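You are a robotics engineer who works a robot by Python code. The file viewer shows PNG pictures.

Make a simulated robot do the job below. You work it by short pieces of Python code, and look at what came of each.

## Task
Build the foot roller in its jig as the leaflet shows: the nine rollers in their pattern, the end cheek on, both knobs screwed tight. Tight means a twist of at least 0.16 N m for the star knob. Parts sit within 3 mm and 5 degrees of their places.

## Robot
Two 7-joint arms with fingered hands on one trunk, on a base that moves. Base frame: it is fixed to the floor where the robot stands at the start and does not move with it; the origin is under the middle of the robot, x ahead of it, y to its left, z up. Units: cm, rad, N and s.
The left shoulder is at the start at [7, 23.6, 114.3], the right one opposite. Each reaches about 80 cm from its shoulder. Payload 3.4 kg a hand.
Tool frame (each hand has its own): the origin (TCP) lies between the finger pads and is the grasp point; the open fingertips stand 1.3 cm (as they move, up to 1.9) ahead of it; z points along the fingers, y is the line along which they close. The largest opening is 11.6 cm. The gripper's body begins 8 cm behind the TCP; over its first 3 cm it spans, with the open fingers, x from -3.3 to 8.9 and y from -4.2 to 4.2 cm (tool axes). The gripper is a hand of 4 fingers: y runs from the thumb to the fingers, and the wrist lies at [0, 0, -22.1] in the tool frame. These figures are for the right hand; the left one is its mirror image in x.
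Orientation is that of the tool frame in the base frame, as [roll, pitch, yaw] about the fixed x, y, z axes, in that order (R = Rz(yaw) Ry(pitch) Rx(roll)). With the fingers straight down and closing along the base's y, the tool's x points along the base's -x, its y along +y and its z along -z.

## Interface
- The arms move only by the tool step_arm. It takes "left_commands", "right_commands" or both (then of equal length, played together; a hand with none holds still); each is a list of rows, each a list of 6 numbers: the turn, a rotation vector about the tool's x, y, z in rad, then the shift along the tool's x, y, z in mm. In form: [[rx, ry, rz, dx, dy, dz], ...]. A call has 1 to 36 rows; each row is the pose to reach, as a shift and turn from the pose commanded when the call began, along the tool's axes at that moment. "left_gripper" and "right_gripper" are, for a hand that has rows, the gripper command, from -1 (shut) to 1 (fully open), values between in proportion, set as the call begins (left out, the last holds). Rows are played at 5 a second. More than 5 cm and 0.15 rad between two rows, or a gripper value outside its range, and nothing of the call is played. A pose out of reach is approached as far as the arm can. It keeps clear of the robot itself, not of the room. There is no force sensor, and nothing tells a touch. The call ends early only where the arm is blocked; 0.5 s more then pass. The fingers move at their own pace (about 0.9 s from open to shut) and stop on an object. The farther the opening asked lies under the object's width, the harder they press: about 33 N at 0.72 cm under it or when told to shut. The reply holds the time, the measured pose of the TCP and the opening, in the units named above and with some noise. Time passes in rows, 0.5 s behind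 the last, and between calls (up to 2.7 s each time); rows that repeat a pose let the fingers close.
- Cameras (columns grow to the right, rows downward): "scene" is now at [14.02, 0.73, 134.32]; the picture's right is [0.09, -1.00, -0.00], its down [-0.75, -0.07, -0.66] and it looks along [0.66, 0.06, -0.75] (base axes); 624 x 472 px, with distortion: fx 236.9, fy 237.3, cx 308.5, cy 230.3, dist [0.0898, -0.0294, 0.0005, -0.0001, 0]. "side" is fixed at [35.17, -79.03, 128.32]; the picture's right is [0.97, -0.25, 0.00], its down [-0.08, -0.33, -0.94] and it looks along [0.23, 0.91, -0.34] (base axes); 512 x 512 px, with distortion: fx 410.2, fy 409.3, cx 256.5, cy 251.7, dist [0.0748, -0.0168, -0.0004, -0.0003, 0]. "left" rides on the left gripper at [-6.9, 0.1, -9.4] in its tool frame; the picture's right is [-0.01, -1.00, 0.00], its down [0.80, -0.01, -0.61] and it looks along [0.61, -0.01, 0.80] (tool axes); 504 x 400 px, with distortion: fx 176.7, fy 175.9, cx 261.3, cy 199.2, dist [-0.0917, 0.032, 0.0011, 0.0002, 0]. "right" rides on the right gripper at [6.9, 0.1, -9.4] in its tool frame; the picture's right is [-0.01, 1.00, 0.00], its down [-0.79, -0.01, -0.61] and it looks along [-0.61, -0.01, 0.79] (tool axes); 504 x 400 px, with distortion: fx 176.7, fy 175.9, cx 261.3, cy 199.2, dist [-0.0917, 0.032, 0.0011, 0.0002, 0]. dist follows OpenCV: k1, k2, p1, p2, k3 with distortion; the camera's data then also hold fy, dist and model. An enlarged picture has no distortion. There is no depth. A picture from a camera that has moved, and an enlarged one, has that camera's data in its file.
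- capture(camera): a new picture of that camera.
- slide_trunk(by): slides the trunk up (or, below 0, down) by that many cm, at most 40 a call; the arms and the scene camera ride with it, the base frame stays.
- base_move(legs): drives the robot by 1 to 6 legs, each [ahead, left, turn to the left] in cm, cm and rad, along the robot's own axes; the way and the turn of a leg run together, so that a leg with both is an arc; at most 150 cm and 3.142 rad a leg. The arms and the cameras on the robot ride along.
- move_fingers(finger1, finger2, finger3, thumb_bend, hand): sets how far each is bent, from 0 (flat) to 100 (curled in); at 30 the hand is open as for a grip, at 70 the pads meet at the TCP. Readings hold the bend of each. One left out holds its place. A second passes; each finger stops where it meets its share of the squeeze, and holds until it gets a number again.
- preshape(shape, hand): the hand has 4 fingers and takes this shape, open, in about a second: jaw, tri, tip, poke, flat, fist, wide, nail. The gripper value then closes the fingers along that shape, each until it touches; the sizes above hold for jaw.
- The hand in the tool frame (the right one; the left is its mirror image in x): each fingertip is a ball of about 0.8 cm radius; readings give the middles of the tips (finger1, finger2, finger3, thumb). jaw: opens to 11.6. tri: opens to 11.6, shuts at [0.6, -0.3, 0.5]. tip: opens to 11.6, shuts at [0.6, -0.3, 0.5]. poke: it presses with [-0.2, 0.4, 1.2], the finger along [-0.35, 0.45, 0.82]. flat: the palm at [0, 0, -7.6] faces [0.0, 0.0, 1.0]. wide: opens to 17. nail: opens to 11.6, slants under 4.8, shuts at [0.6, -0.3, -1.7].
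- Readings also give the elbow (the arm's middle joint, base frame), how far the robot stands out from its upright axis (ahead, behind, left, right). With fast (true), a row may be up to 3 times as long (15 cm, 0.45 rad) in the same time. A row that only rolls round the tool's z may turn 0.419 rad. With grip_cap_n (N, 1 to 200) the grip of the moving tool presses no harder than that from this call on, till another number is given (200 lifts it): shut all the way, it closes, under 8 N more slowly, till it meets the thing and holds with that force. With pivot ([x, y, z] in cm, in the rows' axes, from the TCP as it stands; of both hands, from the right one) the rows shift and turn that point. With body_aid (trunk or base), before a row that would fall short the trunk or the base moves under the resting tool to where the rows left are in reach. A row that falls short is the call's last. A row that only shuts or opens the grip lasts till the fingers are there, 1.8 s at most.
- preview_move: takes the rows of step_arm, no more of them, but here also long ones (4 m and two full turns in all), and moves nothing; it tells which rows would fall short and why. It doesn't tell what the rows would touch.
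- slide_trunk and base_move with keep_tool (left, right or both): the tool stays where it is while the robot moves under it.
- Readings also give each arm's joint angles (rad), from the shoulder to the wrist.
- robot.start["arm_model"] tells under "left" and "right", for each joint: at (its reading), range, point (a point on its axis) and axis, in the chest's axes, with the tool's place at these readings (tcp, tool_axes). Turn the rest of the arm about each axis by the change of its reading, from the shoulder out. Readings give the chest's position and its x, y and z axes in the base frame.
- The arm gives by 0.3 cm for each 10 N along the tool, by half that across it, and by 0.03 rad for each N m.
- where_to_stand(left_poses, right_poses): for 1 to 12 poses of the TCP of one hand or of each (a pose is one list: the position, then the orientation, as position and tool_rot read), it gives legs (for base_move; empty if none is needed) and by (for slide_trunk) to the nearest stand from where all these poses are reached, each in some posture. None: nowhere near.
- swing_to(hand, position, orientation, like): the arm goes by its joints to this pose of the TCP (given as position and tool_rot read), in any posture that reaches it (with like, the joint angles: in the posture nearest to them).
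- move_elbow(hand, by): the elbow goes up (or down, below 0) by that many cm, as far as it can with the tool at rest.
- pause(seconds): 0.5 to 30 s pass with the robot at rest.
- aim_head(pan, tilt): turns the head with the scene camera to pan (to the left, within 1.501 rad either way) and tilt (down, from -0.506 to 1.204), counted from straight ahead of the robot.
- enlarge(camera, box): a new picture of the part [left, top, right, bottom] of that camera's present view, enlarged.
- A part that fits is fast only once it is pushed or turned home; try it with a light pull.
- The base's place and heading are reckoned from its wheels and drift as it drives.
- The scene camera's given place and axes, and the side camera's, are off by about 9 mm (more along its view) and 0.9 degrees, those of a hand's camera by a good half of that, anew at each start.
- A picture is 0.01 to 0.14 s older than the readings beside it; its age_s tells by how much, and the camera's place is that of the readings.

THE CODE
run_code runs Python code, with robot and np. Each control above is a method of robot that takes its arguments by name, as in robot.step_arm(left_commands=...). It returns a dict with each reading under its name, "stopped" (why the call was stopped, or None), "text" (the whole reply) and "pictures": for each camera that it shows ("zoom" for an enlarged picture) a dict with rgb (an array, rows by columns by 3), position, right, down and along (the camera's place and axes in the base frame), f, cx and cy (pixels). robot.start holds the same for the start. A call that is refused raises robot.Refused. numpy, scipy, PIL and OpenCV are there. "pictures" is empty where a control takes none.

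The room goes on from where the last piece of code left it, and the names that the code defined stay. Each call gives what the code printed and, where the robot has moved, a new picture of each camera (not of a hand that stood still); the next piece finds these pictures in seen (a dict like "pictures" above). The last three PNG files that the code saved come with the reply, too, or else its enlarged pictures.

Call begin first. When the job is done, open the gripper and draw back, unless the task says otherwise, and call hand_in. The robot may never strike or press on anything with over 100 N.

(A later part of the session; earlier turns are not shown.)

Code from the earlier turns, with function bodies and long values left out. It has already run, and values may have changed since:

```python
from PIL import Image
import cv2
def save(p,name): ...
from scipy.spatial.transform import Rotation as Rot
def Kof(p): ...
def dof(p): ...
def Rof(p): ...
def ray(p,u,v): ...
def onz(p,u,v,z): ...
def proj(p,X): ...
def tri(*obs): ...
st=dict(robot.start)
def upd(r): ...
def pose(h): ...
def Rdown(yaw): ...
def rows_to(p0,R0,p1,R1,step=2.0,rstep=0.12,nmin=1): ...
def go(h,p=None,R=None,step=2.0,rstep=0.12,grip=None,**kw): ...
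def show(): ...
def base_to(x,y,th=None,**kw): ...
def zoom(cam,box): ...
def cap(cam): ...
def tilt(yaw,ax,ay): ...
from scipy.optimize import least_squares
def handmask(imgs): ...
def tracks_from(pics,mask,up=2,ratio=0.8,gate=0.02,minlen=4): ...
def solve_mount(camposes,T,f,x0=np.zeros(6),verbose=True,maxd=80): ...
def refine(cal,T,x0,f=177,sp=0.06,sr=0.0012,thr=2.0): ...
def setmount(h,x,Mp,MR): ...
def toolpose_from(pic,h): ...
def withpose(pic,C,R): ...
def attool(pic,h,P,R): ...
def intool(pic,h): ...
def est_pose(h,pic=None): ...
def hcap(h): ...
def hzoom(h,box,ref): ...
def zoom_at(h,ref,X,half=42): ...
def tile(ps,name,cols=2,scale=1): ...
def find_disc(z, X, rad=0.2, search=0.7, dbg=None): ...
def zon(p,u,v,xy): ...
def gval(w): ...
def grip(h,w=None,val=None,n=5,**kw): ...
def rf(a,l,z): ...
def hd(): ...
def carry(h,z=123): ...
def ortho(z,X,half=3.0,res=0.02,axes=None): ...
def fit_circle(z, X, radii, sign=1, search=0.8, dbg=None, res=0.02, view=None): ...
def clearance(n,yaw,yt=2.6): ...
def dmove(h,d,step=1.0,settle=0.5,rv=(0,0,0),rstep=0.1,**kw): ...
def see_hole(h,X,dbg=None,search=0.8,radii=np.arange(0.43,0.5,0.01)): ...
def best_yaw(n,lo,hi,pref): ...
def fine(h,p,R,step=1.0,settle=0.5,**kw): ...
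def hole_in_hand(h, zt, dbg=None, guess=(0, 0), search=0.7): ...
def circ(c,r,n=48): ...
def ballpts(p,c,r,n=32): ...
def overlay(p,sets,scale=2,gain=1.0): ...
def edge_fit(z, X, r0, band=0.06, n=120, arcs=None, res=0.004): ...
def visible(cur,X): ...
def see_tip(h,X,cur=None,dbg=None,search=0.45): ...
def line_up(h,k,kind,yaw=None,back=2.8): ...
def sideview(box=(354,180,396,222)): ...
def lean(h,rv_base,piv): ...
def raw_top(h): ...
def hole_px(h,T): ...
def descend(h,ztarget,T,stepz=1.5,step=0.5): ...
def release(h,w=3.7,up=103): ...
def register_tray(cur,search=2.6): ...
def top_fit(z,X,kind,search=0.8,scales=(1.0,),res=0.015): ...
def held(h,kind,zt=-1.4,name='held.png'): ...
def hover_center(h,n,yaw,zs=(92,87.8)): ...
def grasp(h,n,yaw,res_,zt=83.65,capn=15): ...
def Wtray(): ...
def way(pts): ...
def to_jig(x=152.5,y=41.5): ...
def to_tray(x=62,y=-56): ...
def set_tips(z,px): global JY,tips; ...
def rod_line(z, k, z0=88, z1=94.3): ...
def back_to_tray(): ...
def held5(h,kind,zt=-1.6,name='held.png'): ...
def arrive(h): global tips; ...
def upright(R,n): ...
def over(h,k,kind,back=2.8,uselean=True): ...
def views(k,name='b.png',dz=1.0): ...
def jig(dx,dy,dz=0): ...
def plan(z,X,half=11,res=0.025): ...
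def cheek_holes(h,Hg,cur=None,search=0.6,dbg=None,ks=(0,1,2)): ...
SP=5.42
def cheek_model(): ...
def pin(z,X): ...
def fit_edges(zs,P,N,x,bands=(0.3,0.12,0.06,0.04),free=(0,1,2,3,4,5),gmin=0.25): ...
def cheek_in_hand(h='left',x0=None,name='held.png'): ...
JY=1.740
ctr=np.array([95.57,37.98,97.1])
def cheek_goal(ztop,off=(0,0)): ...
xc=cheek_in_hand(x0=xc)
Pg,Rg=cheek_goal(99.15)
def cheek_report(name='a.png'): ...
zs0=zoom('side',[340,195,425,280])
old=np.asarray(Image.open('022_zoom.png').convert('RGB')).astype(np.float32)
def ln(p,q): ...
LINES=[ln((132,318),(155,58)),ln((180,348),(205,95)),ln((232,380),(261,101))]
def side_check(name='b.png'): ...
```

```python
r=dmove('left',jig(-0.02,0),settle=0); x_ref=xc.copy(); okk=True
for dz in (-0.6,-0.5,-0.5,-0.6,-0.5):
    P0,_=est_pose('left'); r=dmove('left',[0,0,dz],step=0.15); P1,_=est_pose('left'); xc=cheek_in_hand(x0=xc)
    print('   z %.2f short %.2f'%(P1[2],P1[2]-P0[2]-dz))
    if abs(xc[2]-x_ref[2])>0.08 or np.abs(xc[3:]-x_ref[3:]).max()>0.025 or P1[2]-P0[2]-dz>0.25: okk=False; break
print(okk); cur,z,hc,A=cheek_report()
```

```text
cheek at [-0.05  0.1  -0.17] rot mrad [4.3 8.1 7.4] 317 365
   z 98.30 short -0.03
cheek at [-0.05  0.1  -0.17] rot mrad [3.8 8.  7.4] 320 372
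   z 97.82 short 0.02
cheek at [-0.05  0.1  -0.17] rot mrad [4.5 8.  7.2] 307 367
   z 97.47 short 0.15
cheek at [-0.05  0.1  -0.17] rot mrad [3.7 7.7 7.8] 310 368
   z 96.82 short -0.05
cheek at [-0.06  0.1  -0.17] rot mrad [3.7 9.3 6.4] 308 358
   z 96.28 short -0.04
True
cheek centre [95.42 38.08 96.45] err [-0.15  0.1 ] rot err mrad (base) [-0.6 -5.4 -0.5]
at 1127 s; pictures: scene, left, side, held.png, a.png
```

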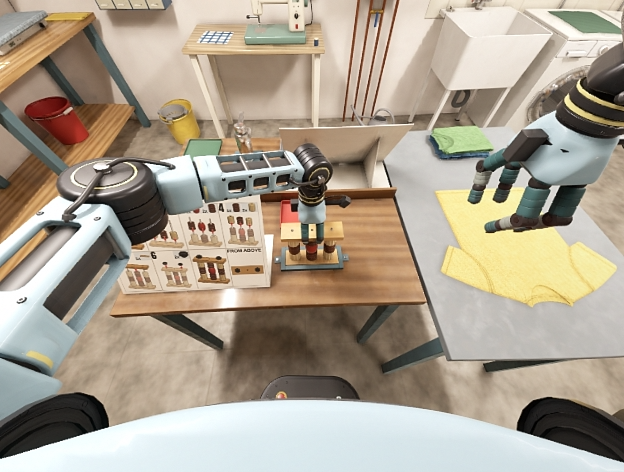

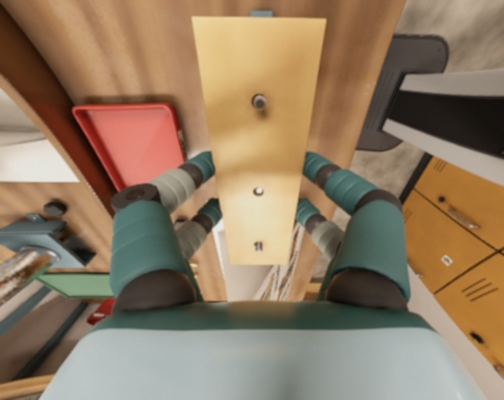

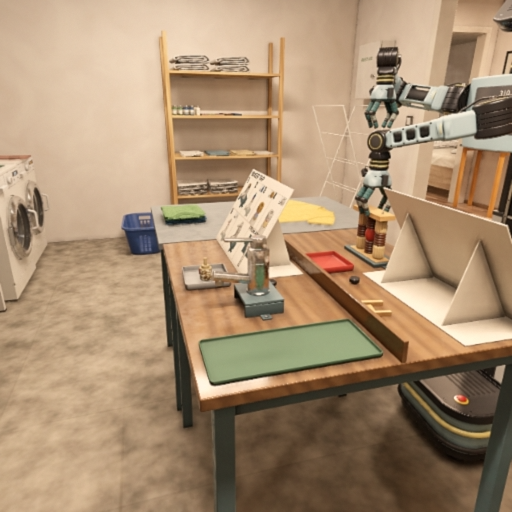

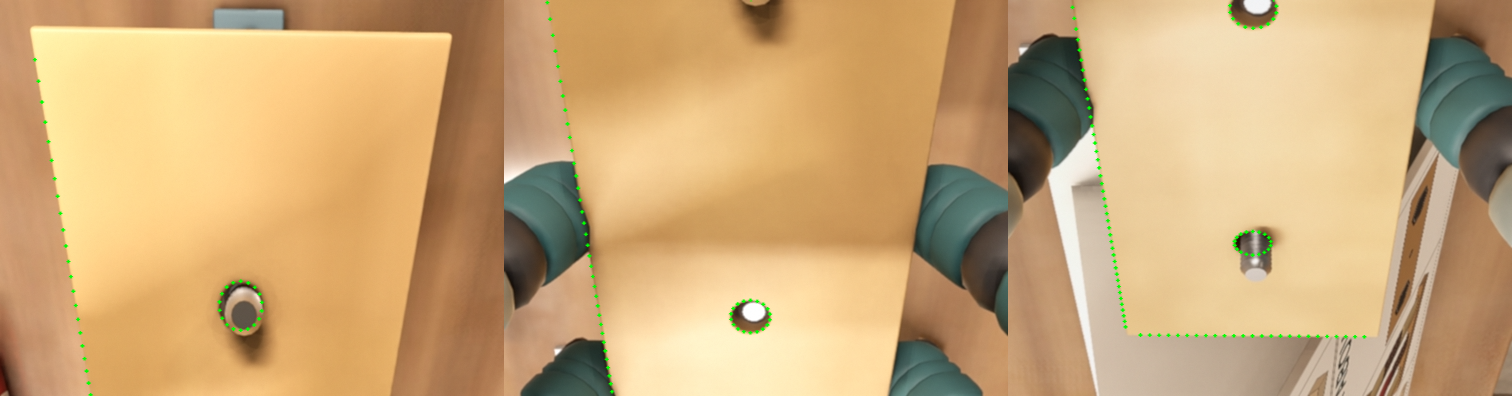

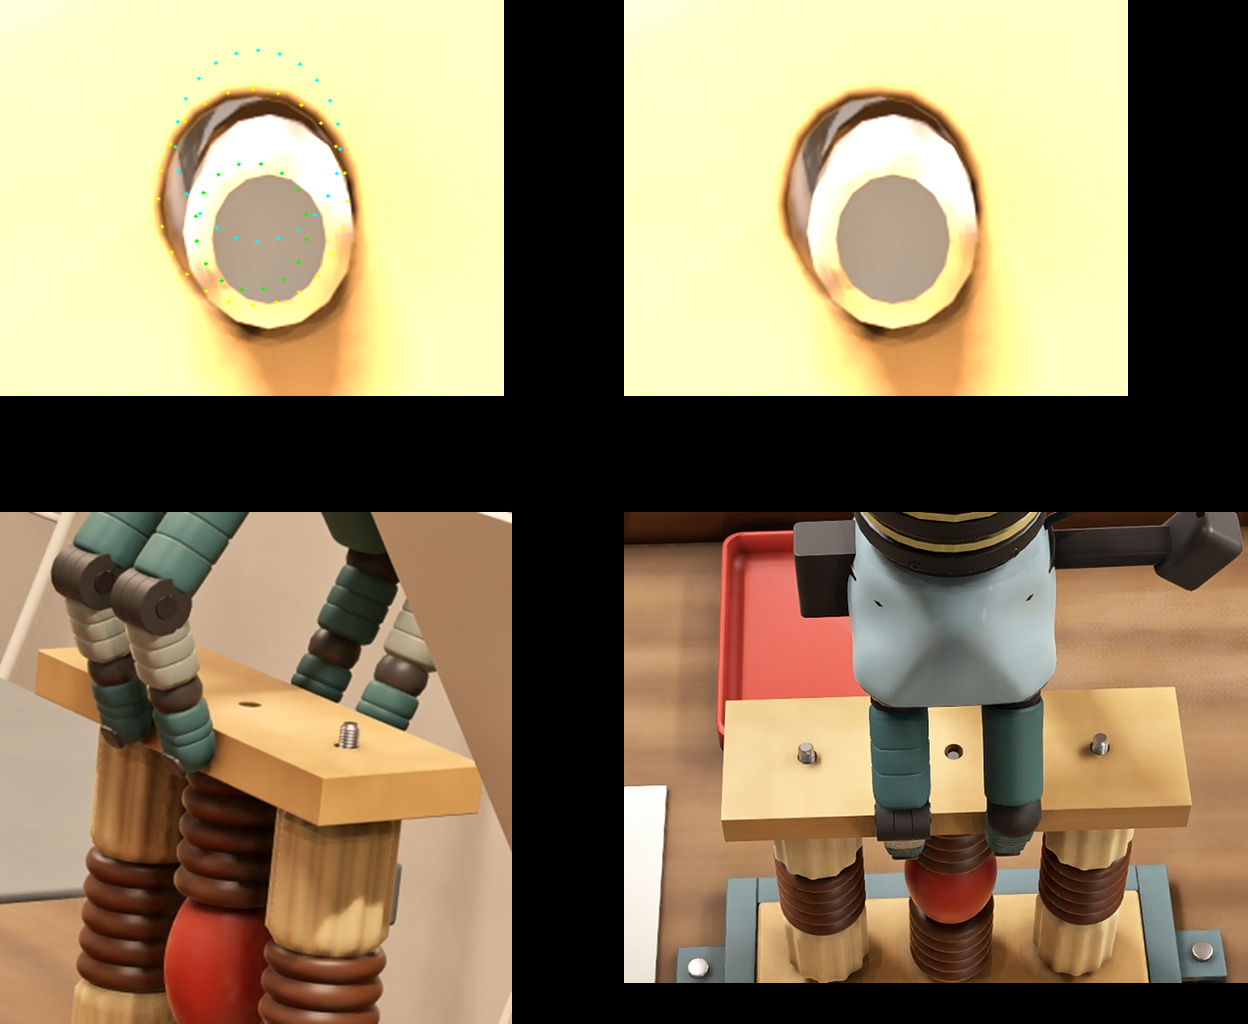

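```python
for dz in (-0.2,-0.2):
    P0,_=est_pose('left'); r=dmove('left',jig(0.035,-0.02,dz),step=0.1); P1,_=est_pose('left'); xc=cheek_in_hand(x0=xc); print('   z %.2f short %.2f'%(P1[2],P1[2]-P0[2]-dz))
r=grip('left',7.0,n=6); xs=cheek_in_hand(x0=xc); P,R=est_pose('left'); print('cheek top centre',P+R@xs[:3],(R@Rot.from_rotvec(xs[3:]).as_matrix())[:,2].round(4))
r=dmove('left',[0,0,10],step=1.2)
tile([zoom('side',[335,190,420,275]),zoom('side',[355,200,397,242])],'c.png')
```

```text
cheek at [-0.06  0.1  -0.17] rot mrad [ 3.3 10.7  5.7] 319 367
   z 96.12 short 0.04
cheek at [-0.06  0.11 -0.19] rot mrad [ 4.9 10.6  6.2] 321 359
   z 96.10 short 0.18
cheek at [-0.05  0.07 -0.46] rot mrad [-6.3 11.2  5.8] 316 377
cheek top centre [95.61 38.02 96.23] [-0. -0. -1.]
at 1134 s; pictures: scene, left, side, held.png, c.png
```

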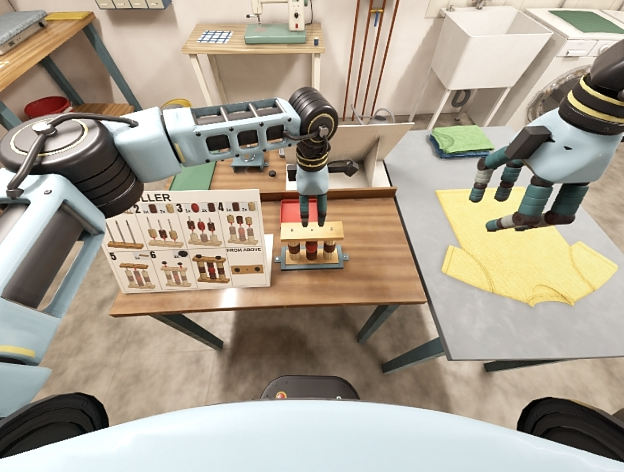

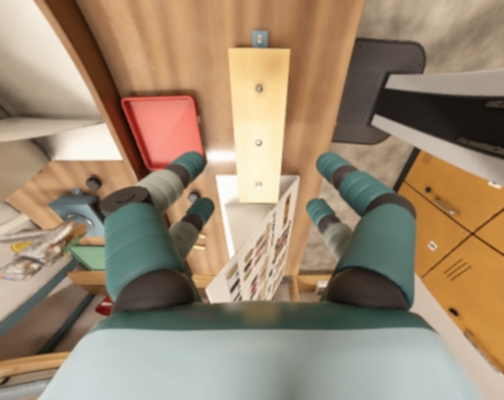

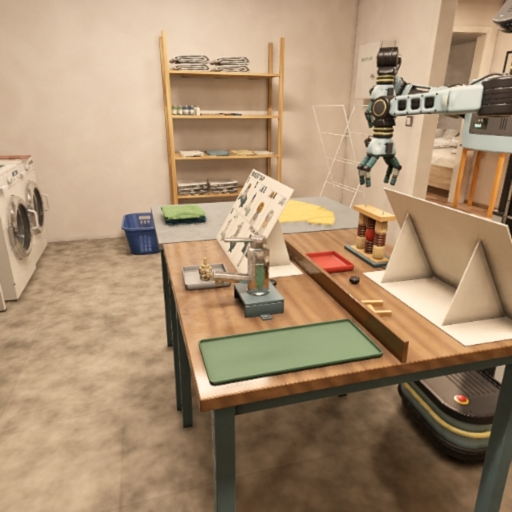

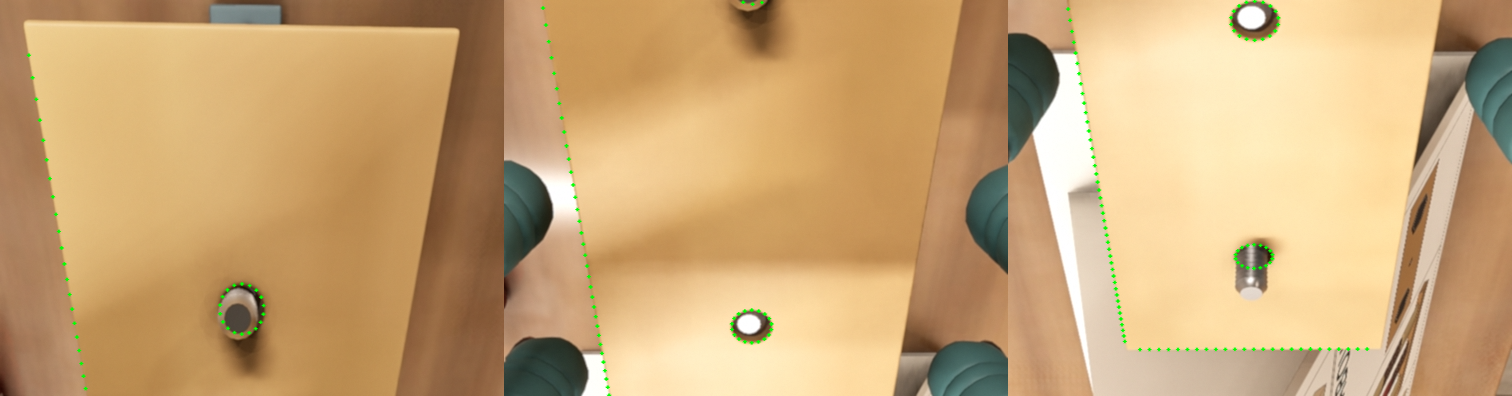

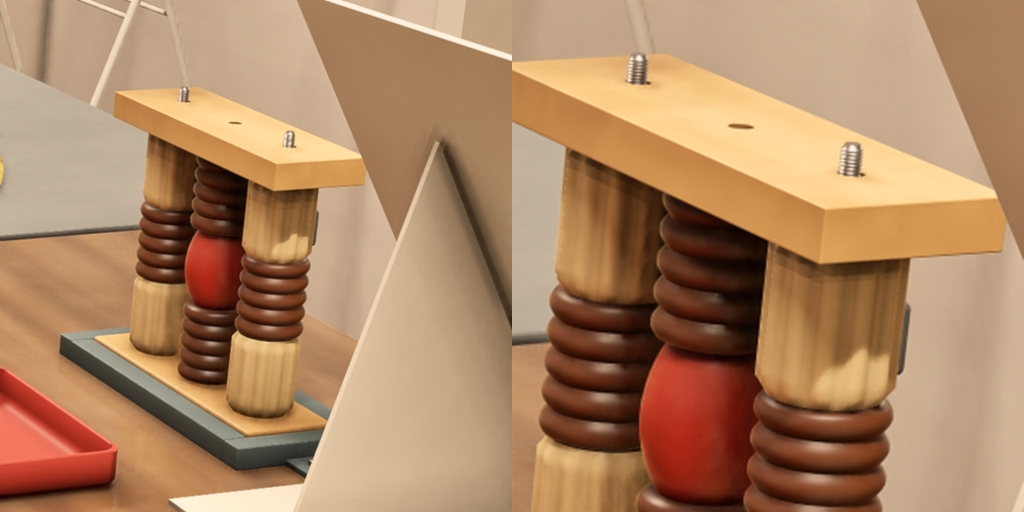

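```python
r=go('left',[100,38,120],Rdown(JY-np.pi),step=2.5); carry('left')
for shp in ('tri','tip','nail'):
    r=upd(robot.preshape(shape=shp,hand='right')); print(shp,st['right_grip_width'],st['right_fingertips'])
    for w in (5.0,3.5,2.5,1.2,0):
        r=grip('right',w,n=5); print('  ',w,st['right_grip_width'],st['right_fingertips'],st['right_bend'])
        if w==2.5: globals()['im_'+shp]=[zoom('right',[120,100,390,330]),zoom('scene',[460,130,600,250])]
tile(im_tri+im_tip+im_nail,'a.png')
```

```text
tri 11.44 [[1.91, 6.32, 0.53], [-1.9, 6.43, 0.53], [-1.88, -6.39, 0.52], [1.91, -6.51, 0.5]]
   5.0 5.1 [[1.93, 3.26, 0.57], [-1.87, 3.26, 0.5], [-1.88, -3.34, 0.38], [1.91, -3.26, 0.43]] [53.0, 53.0, 53.0, 52.0]
   3.5 3.45 [[1.81, 2.49, 0.53], [-1.91, 2.6, 0.46], [-1.96, -2.59, 0.41], [1.92, -2.47, 0.49]] [58.0, 58.0, 58.0, 58.0]
   2.5 2.65 [[1.91, 2.04, 0.37], [-1.92, 2.16, 0.54], [-1.82, -2.03, 0.44], [1.86, -2.15, 0.41]] [62.0, 61.0, 62.0, 61.0]
   1.2 1.27 [[1.99, 1.28, 0.4], [-1.88, 1.28, 0.56], [-1.96, -1.37, 0.52], [1.91, -1.41, 0.44]] [66.0, 66.0, 66.0, 65.0]
   0 0.0 [[1.91, 0.56, 0.46], [-1.9, 0.58, 0.42], [-1.89, -0.49, 0.5], [1.88, -0.62, 0.4]] [71.0, 71.0, 71.0, 72.0]
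tip 11.35 [[1.93, 6.25, 0.63], [-1.93, 6.01, 0.73], [-1.92, -6.0, 0.62], [1.96, -6.04, 0.64]]
   5.0 4.94 [[1.92, 3.32, 0.42], [-1.89, 3.29, 0.51], [-1.89, -3.32, 0.47], [1.81, -3.25, 0.51]] [53.0, 53.0, 53.0, 53.0]
   3.5 3.53 [[1.85, 2.57, 0.36], [-1.86, 2.6, 0.51], [-1.87, -2.58, 0.51], [1.92, -2.62, 0.4]] [58.0, 58.0, 58.0, 57.0]
   2.5 2.55 [[1.93, 2.01, 0.46], [-1.97, 1.96, 0.52], [-1.88, -2.06, 0.48], [1.9, -2.05, 0.45]] [62.0, 62.0, 61.0, 61.0]
   1.2 1.16 [[1.94, 1.4, 0.36], [-1.91, 1.31, 0.45], [-1.95, -1.32, 0.47], [1.81, -1.37, 0.56]] [66.0, 66.0, 66.0, 66.0]
   0 0.03 [[1.91, 0.63, 0.47], [-2.0, 0.47, 0.48], [-1.91, -0.49, 0.54], [1.81, -0.32, 0.38]] [71.0, 71.0, 71.0, 70.0]
nail 11.48 [[1.9, 5.84, 0.69], [-1.89, 6.06, 0.67], [-1.95, -6.08, 0.67], [1.8, -6.18, 0.55]]
   5.0 4.98 [[1.89, 2.92, -1.13], [-1.86, 3.0, -1.25], [-1.89, -2.99, -1.23], [1.92, -3.02, -1.2]] [56.0, 57.0, 57.0, 48.0]
   3.5 3.42 [[1.95, 2.45, -1.73], [-1.88, 2.46, -1.68], [-1.97, -2.49, -1.71], [1.85, -2.47, -1.73]] [62.0, 62.0, 62.0, 48.0]
   2.5 2.44 [[1.86, 1.95, -1.76], [-1.96, 2.02, -1.68], [-1.94, -2.03, -1.73], [1.87, -1.93, -1.83]] [66.0, 66.0, 66.0, 48.0]
   1.2 1.13 [[1.9, 1.4, -1.69], [-1.92, 1.36, -1.77], [-1.89, -1.49, -1.71], [1.97, -1.36, -1.66]] [71.0, 71.0, 71.0, 48.0]
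   0 0.01 [[1.79, 0.6, -1.76], [-1.95, 0.58, -1.77], [-1.9, -0.54, -1.8], [1.86, -0.53, -1.74]] [76.0, 77.0, 77.0, 55.0]
at 1169 s; pictures: scene, right, left, side, a.png
```

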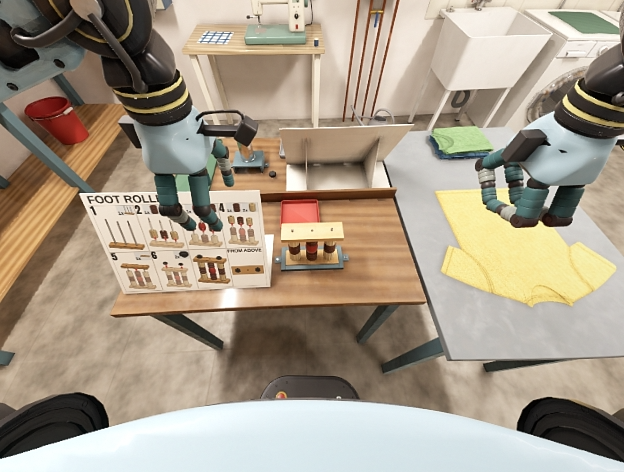

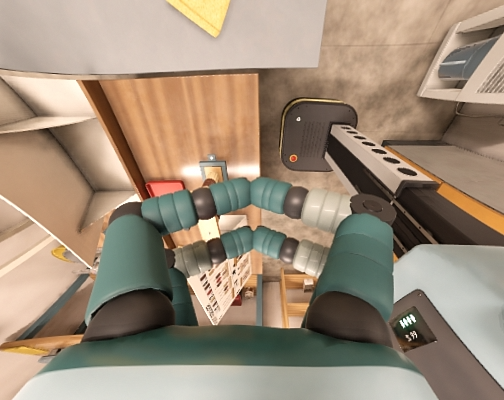

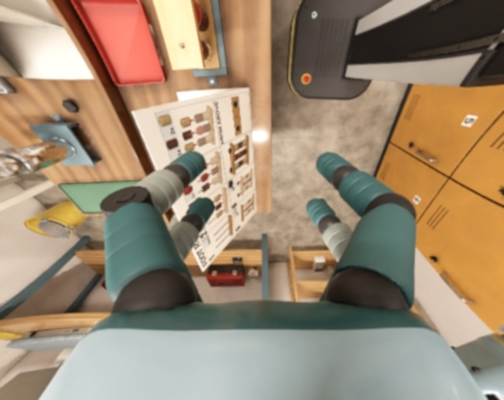

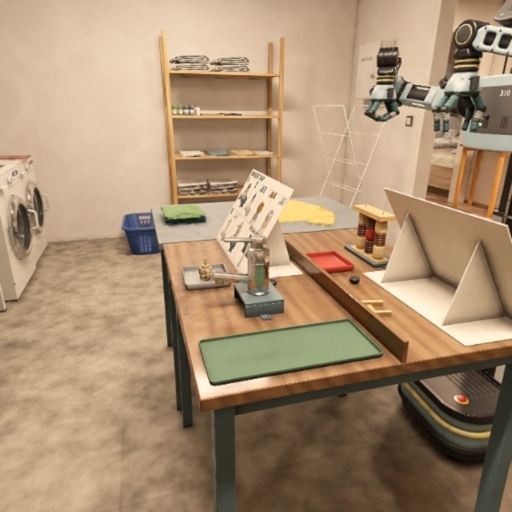

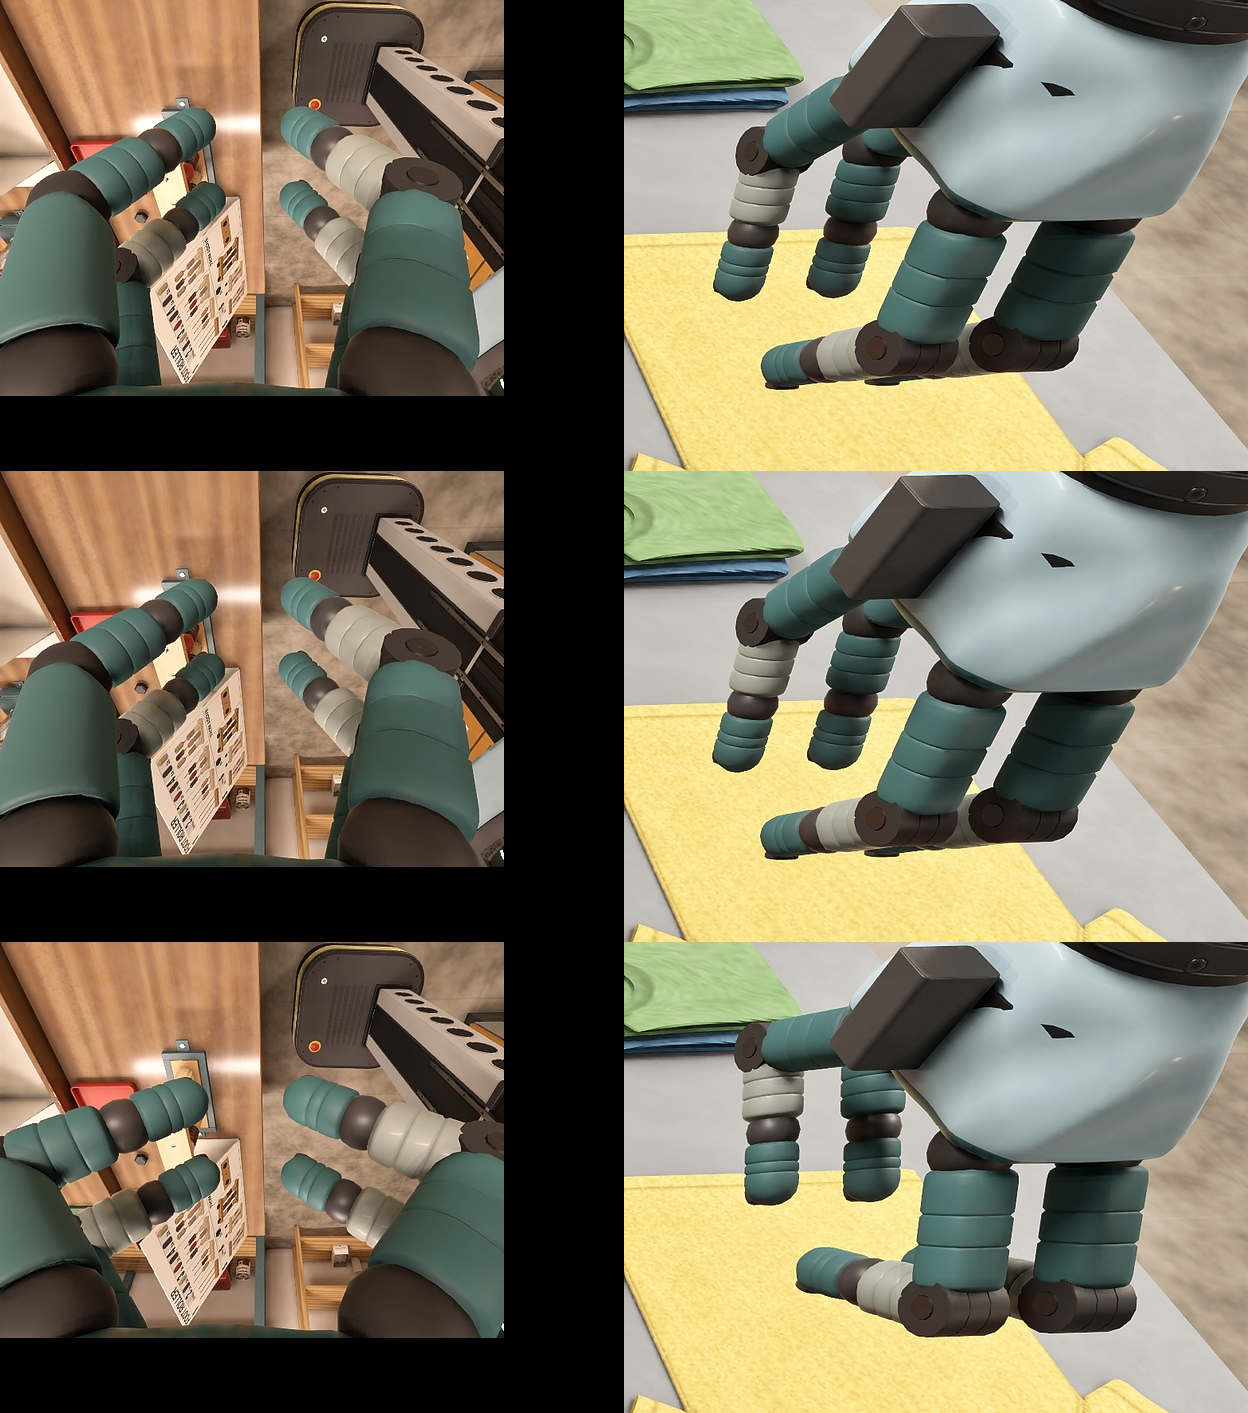

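```python
r=upd(robot.preshape(shape='jaw',hand='right')); r=go('right',[92,40,116],Rdown(JY),step=2.5); upd(robot.pause(seconds=0.5))
cur=hcap('right'); sc=cap('scene'); lc=hcap('left')
Image.fromarray(cv2.resize(np.asarray(cur['rgb']),None,fx=2,fy=2,interpolation=cv2.INTER_CUBIC)).save('a.png')
print('edge',onz(sc,110,313,80.1),onz(sc,426,302,80.1),'legs',onz(sc,221,348,0),onz(sc,360,341,0),onz(sc,385,371,0))
print('corner',tri((lc,132,112),(sc,260,189)),'knob',onz(lc,70,106,81.5))
print(st['robot x, y, heading'])
```

```text
edge [117.73 -14.55  80.1 ] [103.97  72.7   80.1 ] legs [112.81  -9.43  -0.  ] [99.72 67.75  0.  ] [112.25  80.65   0.  ]
corner (array([ 93.12,  25.  , 108.5 ]), [0.65, 0.65]) knob [58.91 16.73 81.5 ]
[145.29, 44.03, -3.014]
at 1174 s; pictures: scene, right, side, a.png
```

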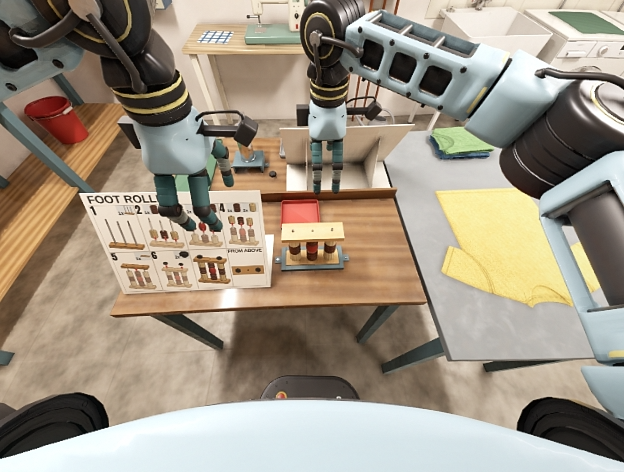

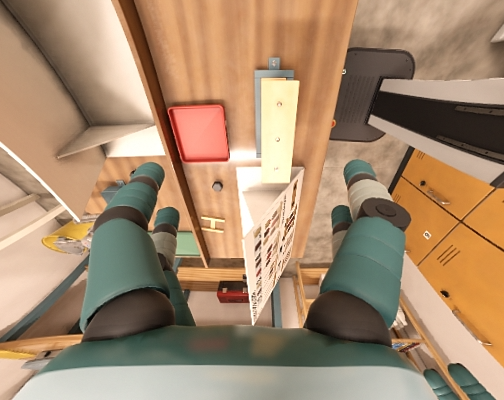

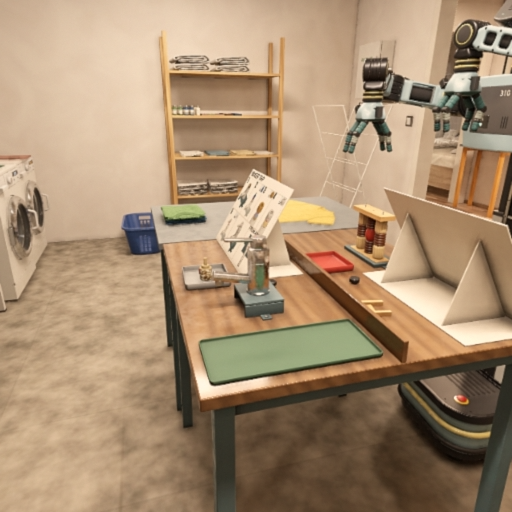

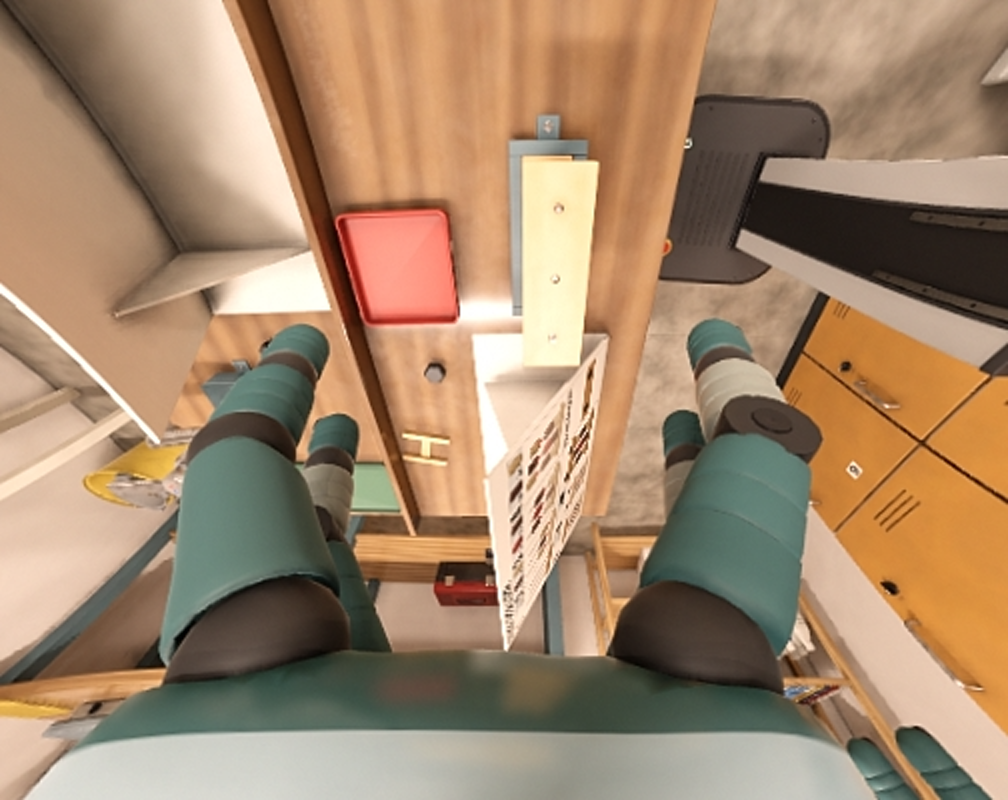

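```python
K1=onz(cur,217,186,81.6); COR=tri((cur,243,239),(sc,260,189),(lc,132,112)); print(K1,COR)
print('leaflet foot',onz(cur,304,168,80.2),'tap leaflet corner',tri((cur,79,221),(sc,278,128)))
print('divider',onz(cur,150,90,84.9),onz(cur,206,258,84.9))
AM=robot.start['arm_model']
def fk(h,q):
    m=AM[h]; R=np.eye(3); t=np.zeros(3); pts=[]
    for i in range(7):
        p=np.array(m['point'][i]); a=np.array(m['axis'][i]); Ri=Rot.from_rotvec(a/np.linalg.norm(a)*(q[i]-m['at'][i])).as_matrix()
        pts.append(R@p+t); t=R@(p-Ri@p)+t; R=R@Ri
    return np.array(pts),R@np.array(m['tcp'])+t,R@np.array(m['tool_axes']).T
def armpts(h):
    pts,tcp,Rt=fk(h,st[h+'_joint angles']); A=np.array(st['chest axes']).T; c=np.array(st['chest position']); return pts@A.T+c,A@tcp+c
print(armpts('right'),st['right_position'],st['right_elbow'])
print(robot.where_to_stand(right_poses=[[K1[0],K1[1]-1.9,82.0,np.pi,0,JY],[K1[0],K1[1]-1.9,100,np.pi,0,JY]])['text'])
```

```text
[82.79 16.99 81.6 ] (array([ 91.92,  24.54, 106.94]), [0.14, 0.67, 0.69])
leaflet foot [106.91  26.26  80.2 ] tap leaflet corner (array([ 66.26,  24.5 , 107.35]), [0.21, 0.21])
divider [69.19 40.74 84.9 ] [ 79.34 -15.55  84.9 ]
(array([[136.02,  59.71, 129.82],
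       [135.19,  66.35, 129.83],
       [127.1 ,  66.97, 131.08],
       [108.04,  65.6 , 134.17],
       [101.29,  58.2 , 135.7 ],
       [ 92.36,  39.77, 138.23],
       [ 92.36,  39.77, 132.73]]), array([ 92.37,  39.79, 116.09])) [91.89, 39.72, 116.14] [108.0, 65.81, 134.03]
legs: [[22.5, 22.5, 0.0]]
by: -10.0
at 1174 s; pictures: scene, side
```

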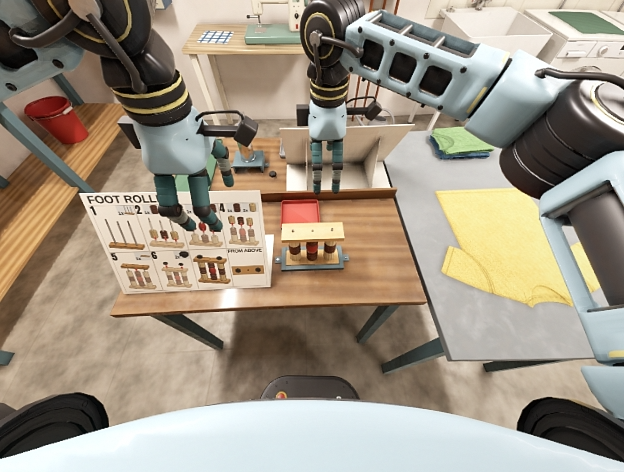

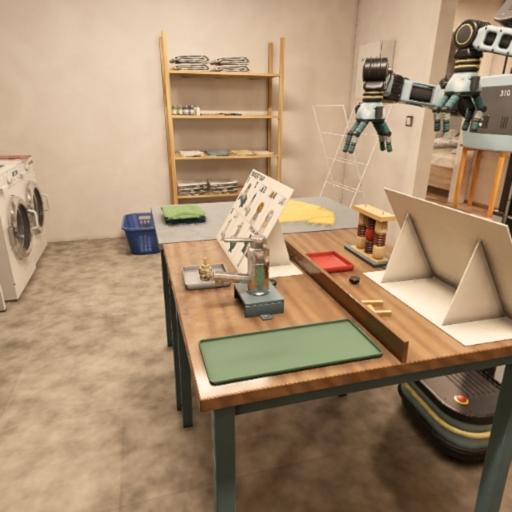

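```python
r=go('left',rf(27,31,126),step=3); r=go('right',rf(36,-18,122),Rdown(JY),step=3)
r=base_to(132,33,-2.97); print(st['robot x, y, heading'])
r=base_to(121,31,-2.97); show()
```

```text
[131.23, 33.28, -2.968]
clock 1183.9
left_position [99.45, -3.45, 125.77]
left_tool_rot [-3.14, -0.002, -1.406]
left_grip_width 6.95
left_joint angles [2.855, 1.506, -2.136, 2.358, -0.979, 2.005, -2.18]
left_elbow [120.41, -20.73, 133.95]
right_position [82.91, 42.67, 121.78]
right_tool_rot [3.138, 0.004, 1.779]
right_grip_width 11.52
right_joint angles [1.806, 0.983, -1.34, 2.164, -1.21, 1.84, 1.206]
right_elbow [90.24, 71.06, 134.77]
robot x, y, heading [120.92, 30.54, -2.976]
stands out [43.7, 26.3, 57.4, 51.3]
chest position [120.86, 30.68, 130.2]
trunk travel left (down, up) [-80.9, 13.1]
at 1184 s; pictures: scene, right, left, side
```

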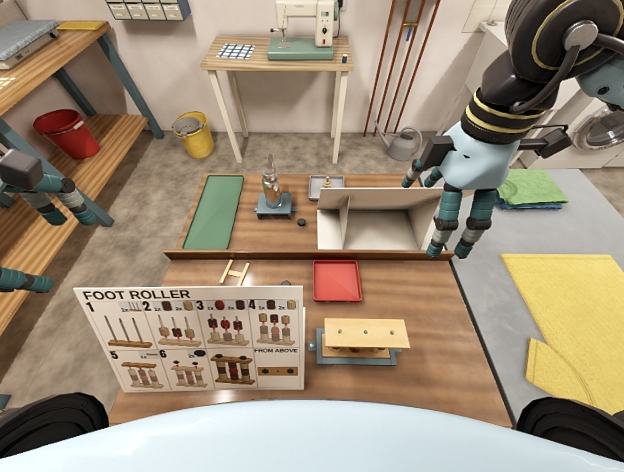

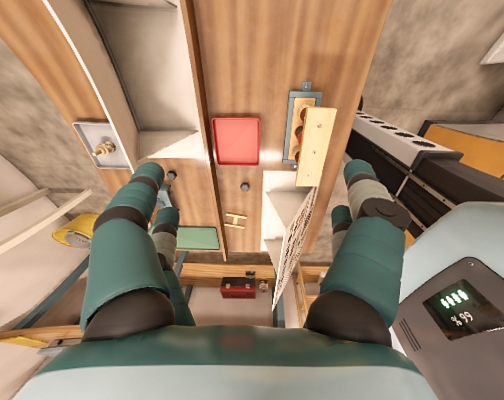

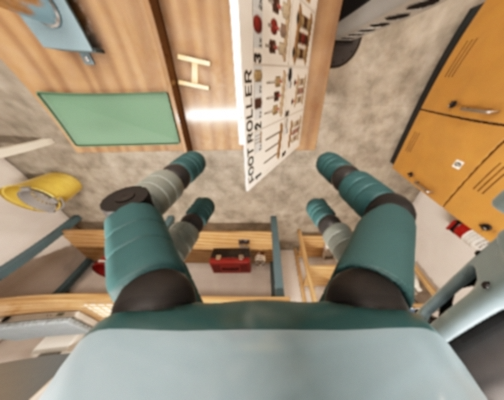

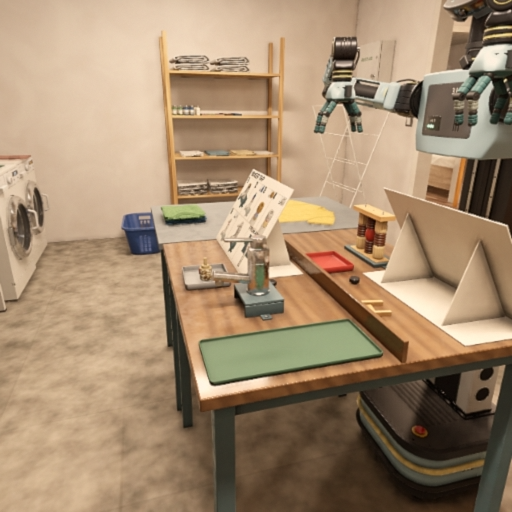

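```python
cur=hcap('right'); sc=cap('scene')
K1=onz(cur,245,187,81.6); COR=onz(sc,303,286,107); print(K1,COR)
def seg_dist(p,a,b):
    t=np.clip((p-a)@(b-a)/((b-a)@(b-a)),0,1); return np.linalg.norm(p-a-t*(b-a))
def arm_clear(h,pt):
    pts,tcp=armpts(h); return round(min(seg_dist(pt,pts[3],pts[5]),seg_dist(pt,pts[5],tcp)),1)
TY=1.742
r=go('right',[K1[0]-0.8,K1[1]+1,116],Rdown(TY),step=2.5,grip=gval(5.0)); print(arm_clear('right',COR))
r=go('right',[K1[0]-0.5,K1[1]-1.5,102],Rdown(TY),step=1.5); print(arm_clear('right',COR))
r=go('right',[K1[0],K1[1]-1.9,93],Rdown(TY),step=1.5); print(arm_clear('right',COR)); upd(robot.pause(seconds=0.5))
k1=hcap('right'); kz1=zoom_at('right',k1,K1,half=32)
r=go('right',[K1[0],K1[1]-1.9,87],Rdown(TY),step=1.5); print(arm_clear('right',COR)); upd(robot.pause(seconds=0.5))
k2=hcap('right'); kz2=zoom_at('right',k2,K1,half=42)
g=lambda z,k=2.0: np.clip(255*(np.asarray(z['rgb'])/255.)**(1/k),0,255)
tile([g(kz1,1.6),g(kz2,1.6),g(zoom('side',[344,270,366,292]),1.6)],'a.png',cols=3); show()
```

```text
[83.05 16.92 81.6 ] [ 91.24  24.63 107.  ]
14.1
12.6
12.5
9.0
clock 1193.1
left_position [99.85, -3.47, 125.8]
left_tool_rot [3.14, -0.001, -1.407]
left_grip_width 6.95
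left_joint angles [2.859, 1.506, -2.135, 2.361, -0.976, 2.005, -2.176]
left_elbow [120.41, -20.73, 133.95]
right_position [83.1, 14.94, 86.94]
right_tool_rot [3.14, 0.0, 1.744]
right_grip_width 5.04
right_joint angles [1.253, -0.106, -1.894, 1.182, -1.773, 1.192, 1.375]
right_elbow [86.65, 43.29, 120.7]
robot x, y, heading [120.92, 30.54, -2.976]
stands out [47.1, 26.3, 57.6, 29.2]
chest position [121.26, 30.54, 130.07]
trunk travel left (down, up) [-80.9, 13.1]
at 1193 s; pictures: scene, right, left, side, a.png
```

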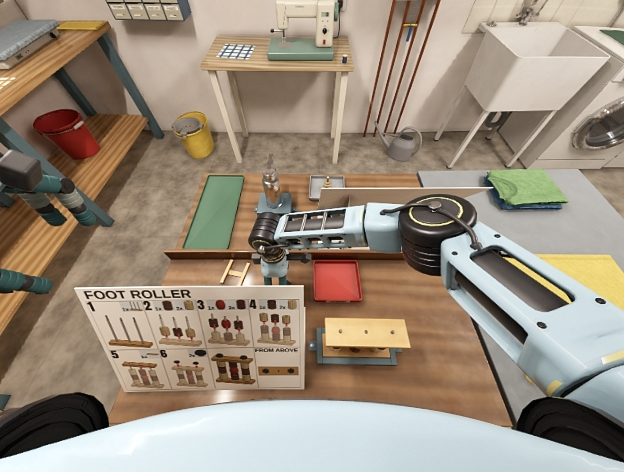

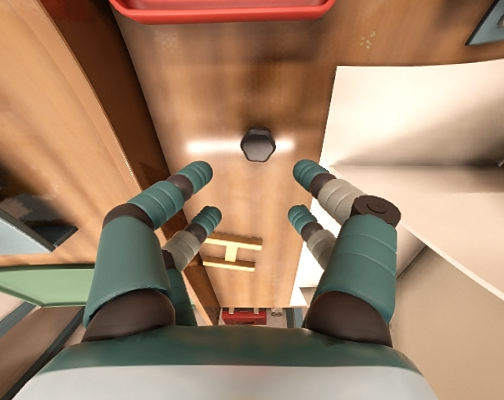

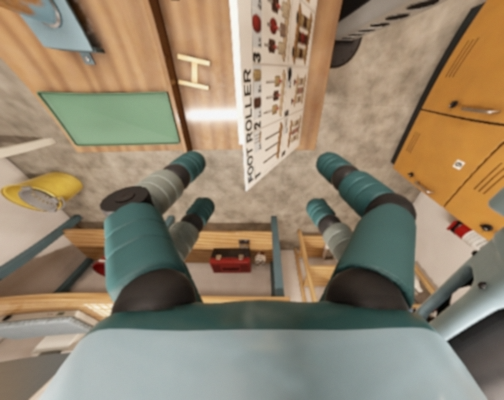

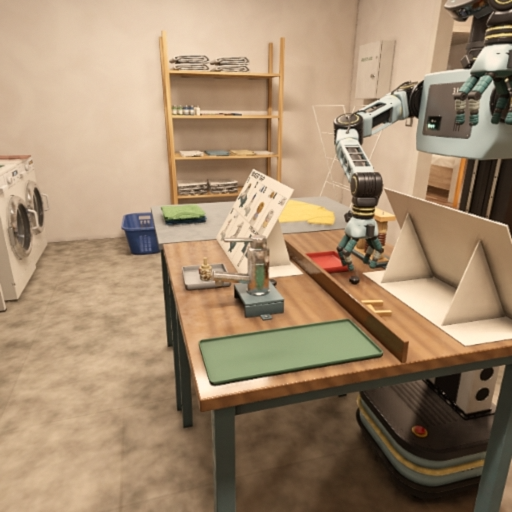

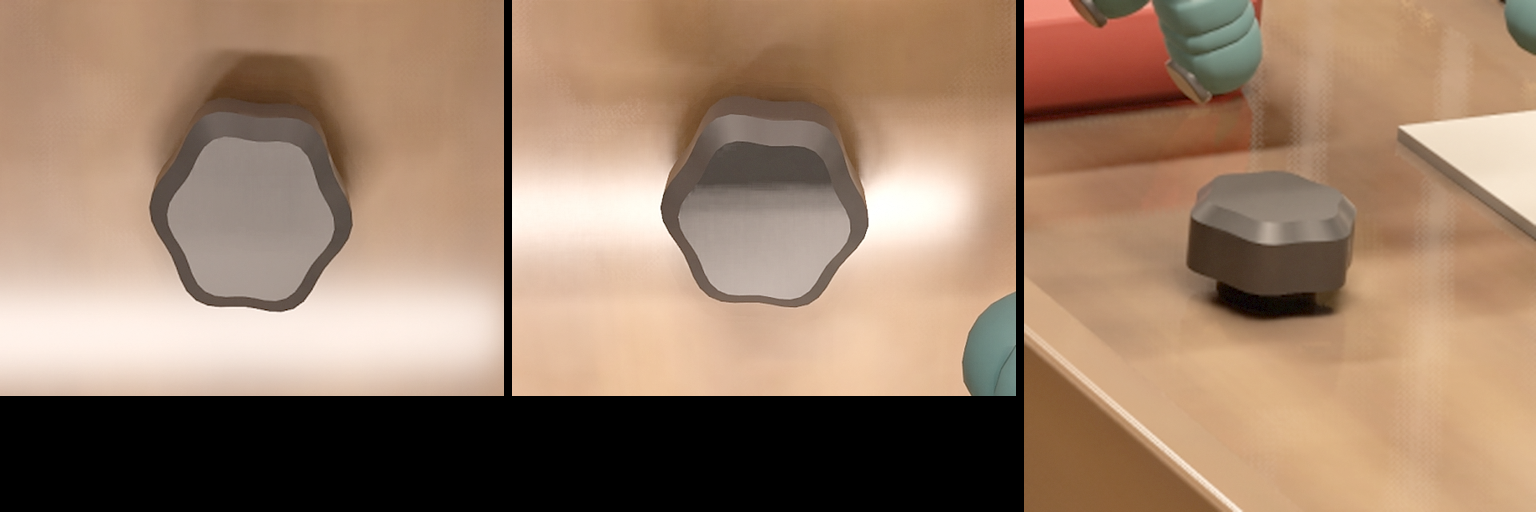

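```python
def outline_pts(z,X,r0,band,n=144):
    im=cv2.GaussianBlur(np.asarray(z['rgb']).astype(np.float32),(0,0),0.8); t=np.linspace(0,2*np.pi,n,endpoint=False)
    r0=r0(t) if callable(r0) else np.full(n,r0); rr=r0[:,None]+np.linspace(-band,band,61)[None]
    Pts=np.array(X)+np.stack([np.cos(t)[:,None]*rr,np.sin(t)[:,None]*rr,0*rr],-1); uv=pin(z,Pts).astype(np.float32)
    G=np.linalg.norm(np.gradient(cv2.remap(im,uv[...,0],uv[...,1],cv2.INTER_CUBIC),axis=1),axis=2); k=G.argmax(1); ok=(k>0)&(k<60)
    return Pts[np.arange(n),k][ok]
def star_fit(z,X,p,bands=(0.1,0.06,0.04)):
    X=np.array(X,float); p=np.array(p,float)
    for b in bands:
        Q=outline_pts(z,X,lambda t:p[0]+p[1]*np.cos(6*(t-p[2])),b)
        def f(y):
            d=Q[:,:2]-y[:2]; return np.hypot(*d.T)-y[2]-y[3]*np.cos(6*(np.arctan2(d[:,1],d[:,0])-y[4]))
        s=least_squares(f,np.r_[X[:2],p],loss='cauchy',f_scale=0.01); X[:2]=s.x[:2]; p=s.x[2:]
    return X,p,int((np.abs(f(s.x))<0.02).sum())
def starpts(X,p,n=72):
    t=np.linspace(0,2*np.pi,n,endpoint=False); r=p[0]+p[1]*np.cos(6*(t-p[2])); return np.array(X)+np.c_[r*np.cos(t),r*np.sin(t),0*t]
ZK=82.1
X=onz(kz1,250,218,ZK); lob=onz(kz1,334,222,ZK)-X; p0=[np.linalg.norm(lob)-0.07,0.07,np.arctan2(lob[1],lob[0])]
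kz=[kz1,kz2]
for d in ([0,0,-2.0],[-1.5,4,1],[1.5,-7,0],[0,3,12]):
    r=dmove('right',d,step=1.5); c=hcap('right'); kz.append(zoom_at('right',c,X,half=42)); print(arm_clear('right',COR))
fits=[]; ims=[]
for z in kz:
    Xf,pf,n=star_fit(z,X,p0); fits.append((z,Xf,pf)); print(z['position'],Xf,pf.round(3),n); ims.append(overlay(z,[starpts(Xf,pf)],scale=1,gain=1.5))
tile(ims,'a.png',cols=3)
Hh=np.array([f[0]['position'][2] for f in fits]); rho=np.array([f[2][0]/(f[0]['position'][2]-ZK) for f in fits]); A=np.c_[1/rho,np.ones(len(Hh))]; sol=np.linalg.lstsq(A,Hh,rcond=None)[0]; print('r,z',sol.round(3),Hh-A@sol)
print(tri(*[(f[0],*proj(f[0],f[1])) for f in fits]))
```

```text
7.9
9.4
8.3
12.4
[ 82.51  22.21 102.4 ] [83.05 16.76 82.1 ] [1.19 0.07 0.07] 144
[82.52 22.12 96.33] [83.07 16.79 82.1 ] [1.18 0.07 0.07] 142
[82.48 22.11 94.36] [83.05 16.86 82.1 ] [1.18 0.07 0.08] 140
[80.93 26.1  95.36] [82.96 16.82 82.1 ] [1.19 0.07 0.07] 135
[82.51 19.1  95.26] [83.04 16.79 82.1 ] [1.17 0.07 0.07] 144
[ 82.56  22.15 107.51] [83.05 16.77 82.1 ] [1.2  0.07 0.07] 144
r,z [ 1.21 81.74] [-0.04 -0.01  0.01  0.08 -0.07  0.02]
(array([83.04, 16.74, 81.95]), [0.02, 0.03, 0.05, 0.07, 0.02, 0.01])
at 1201 s; pictures: scene, right, side, a.png
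```

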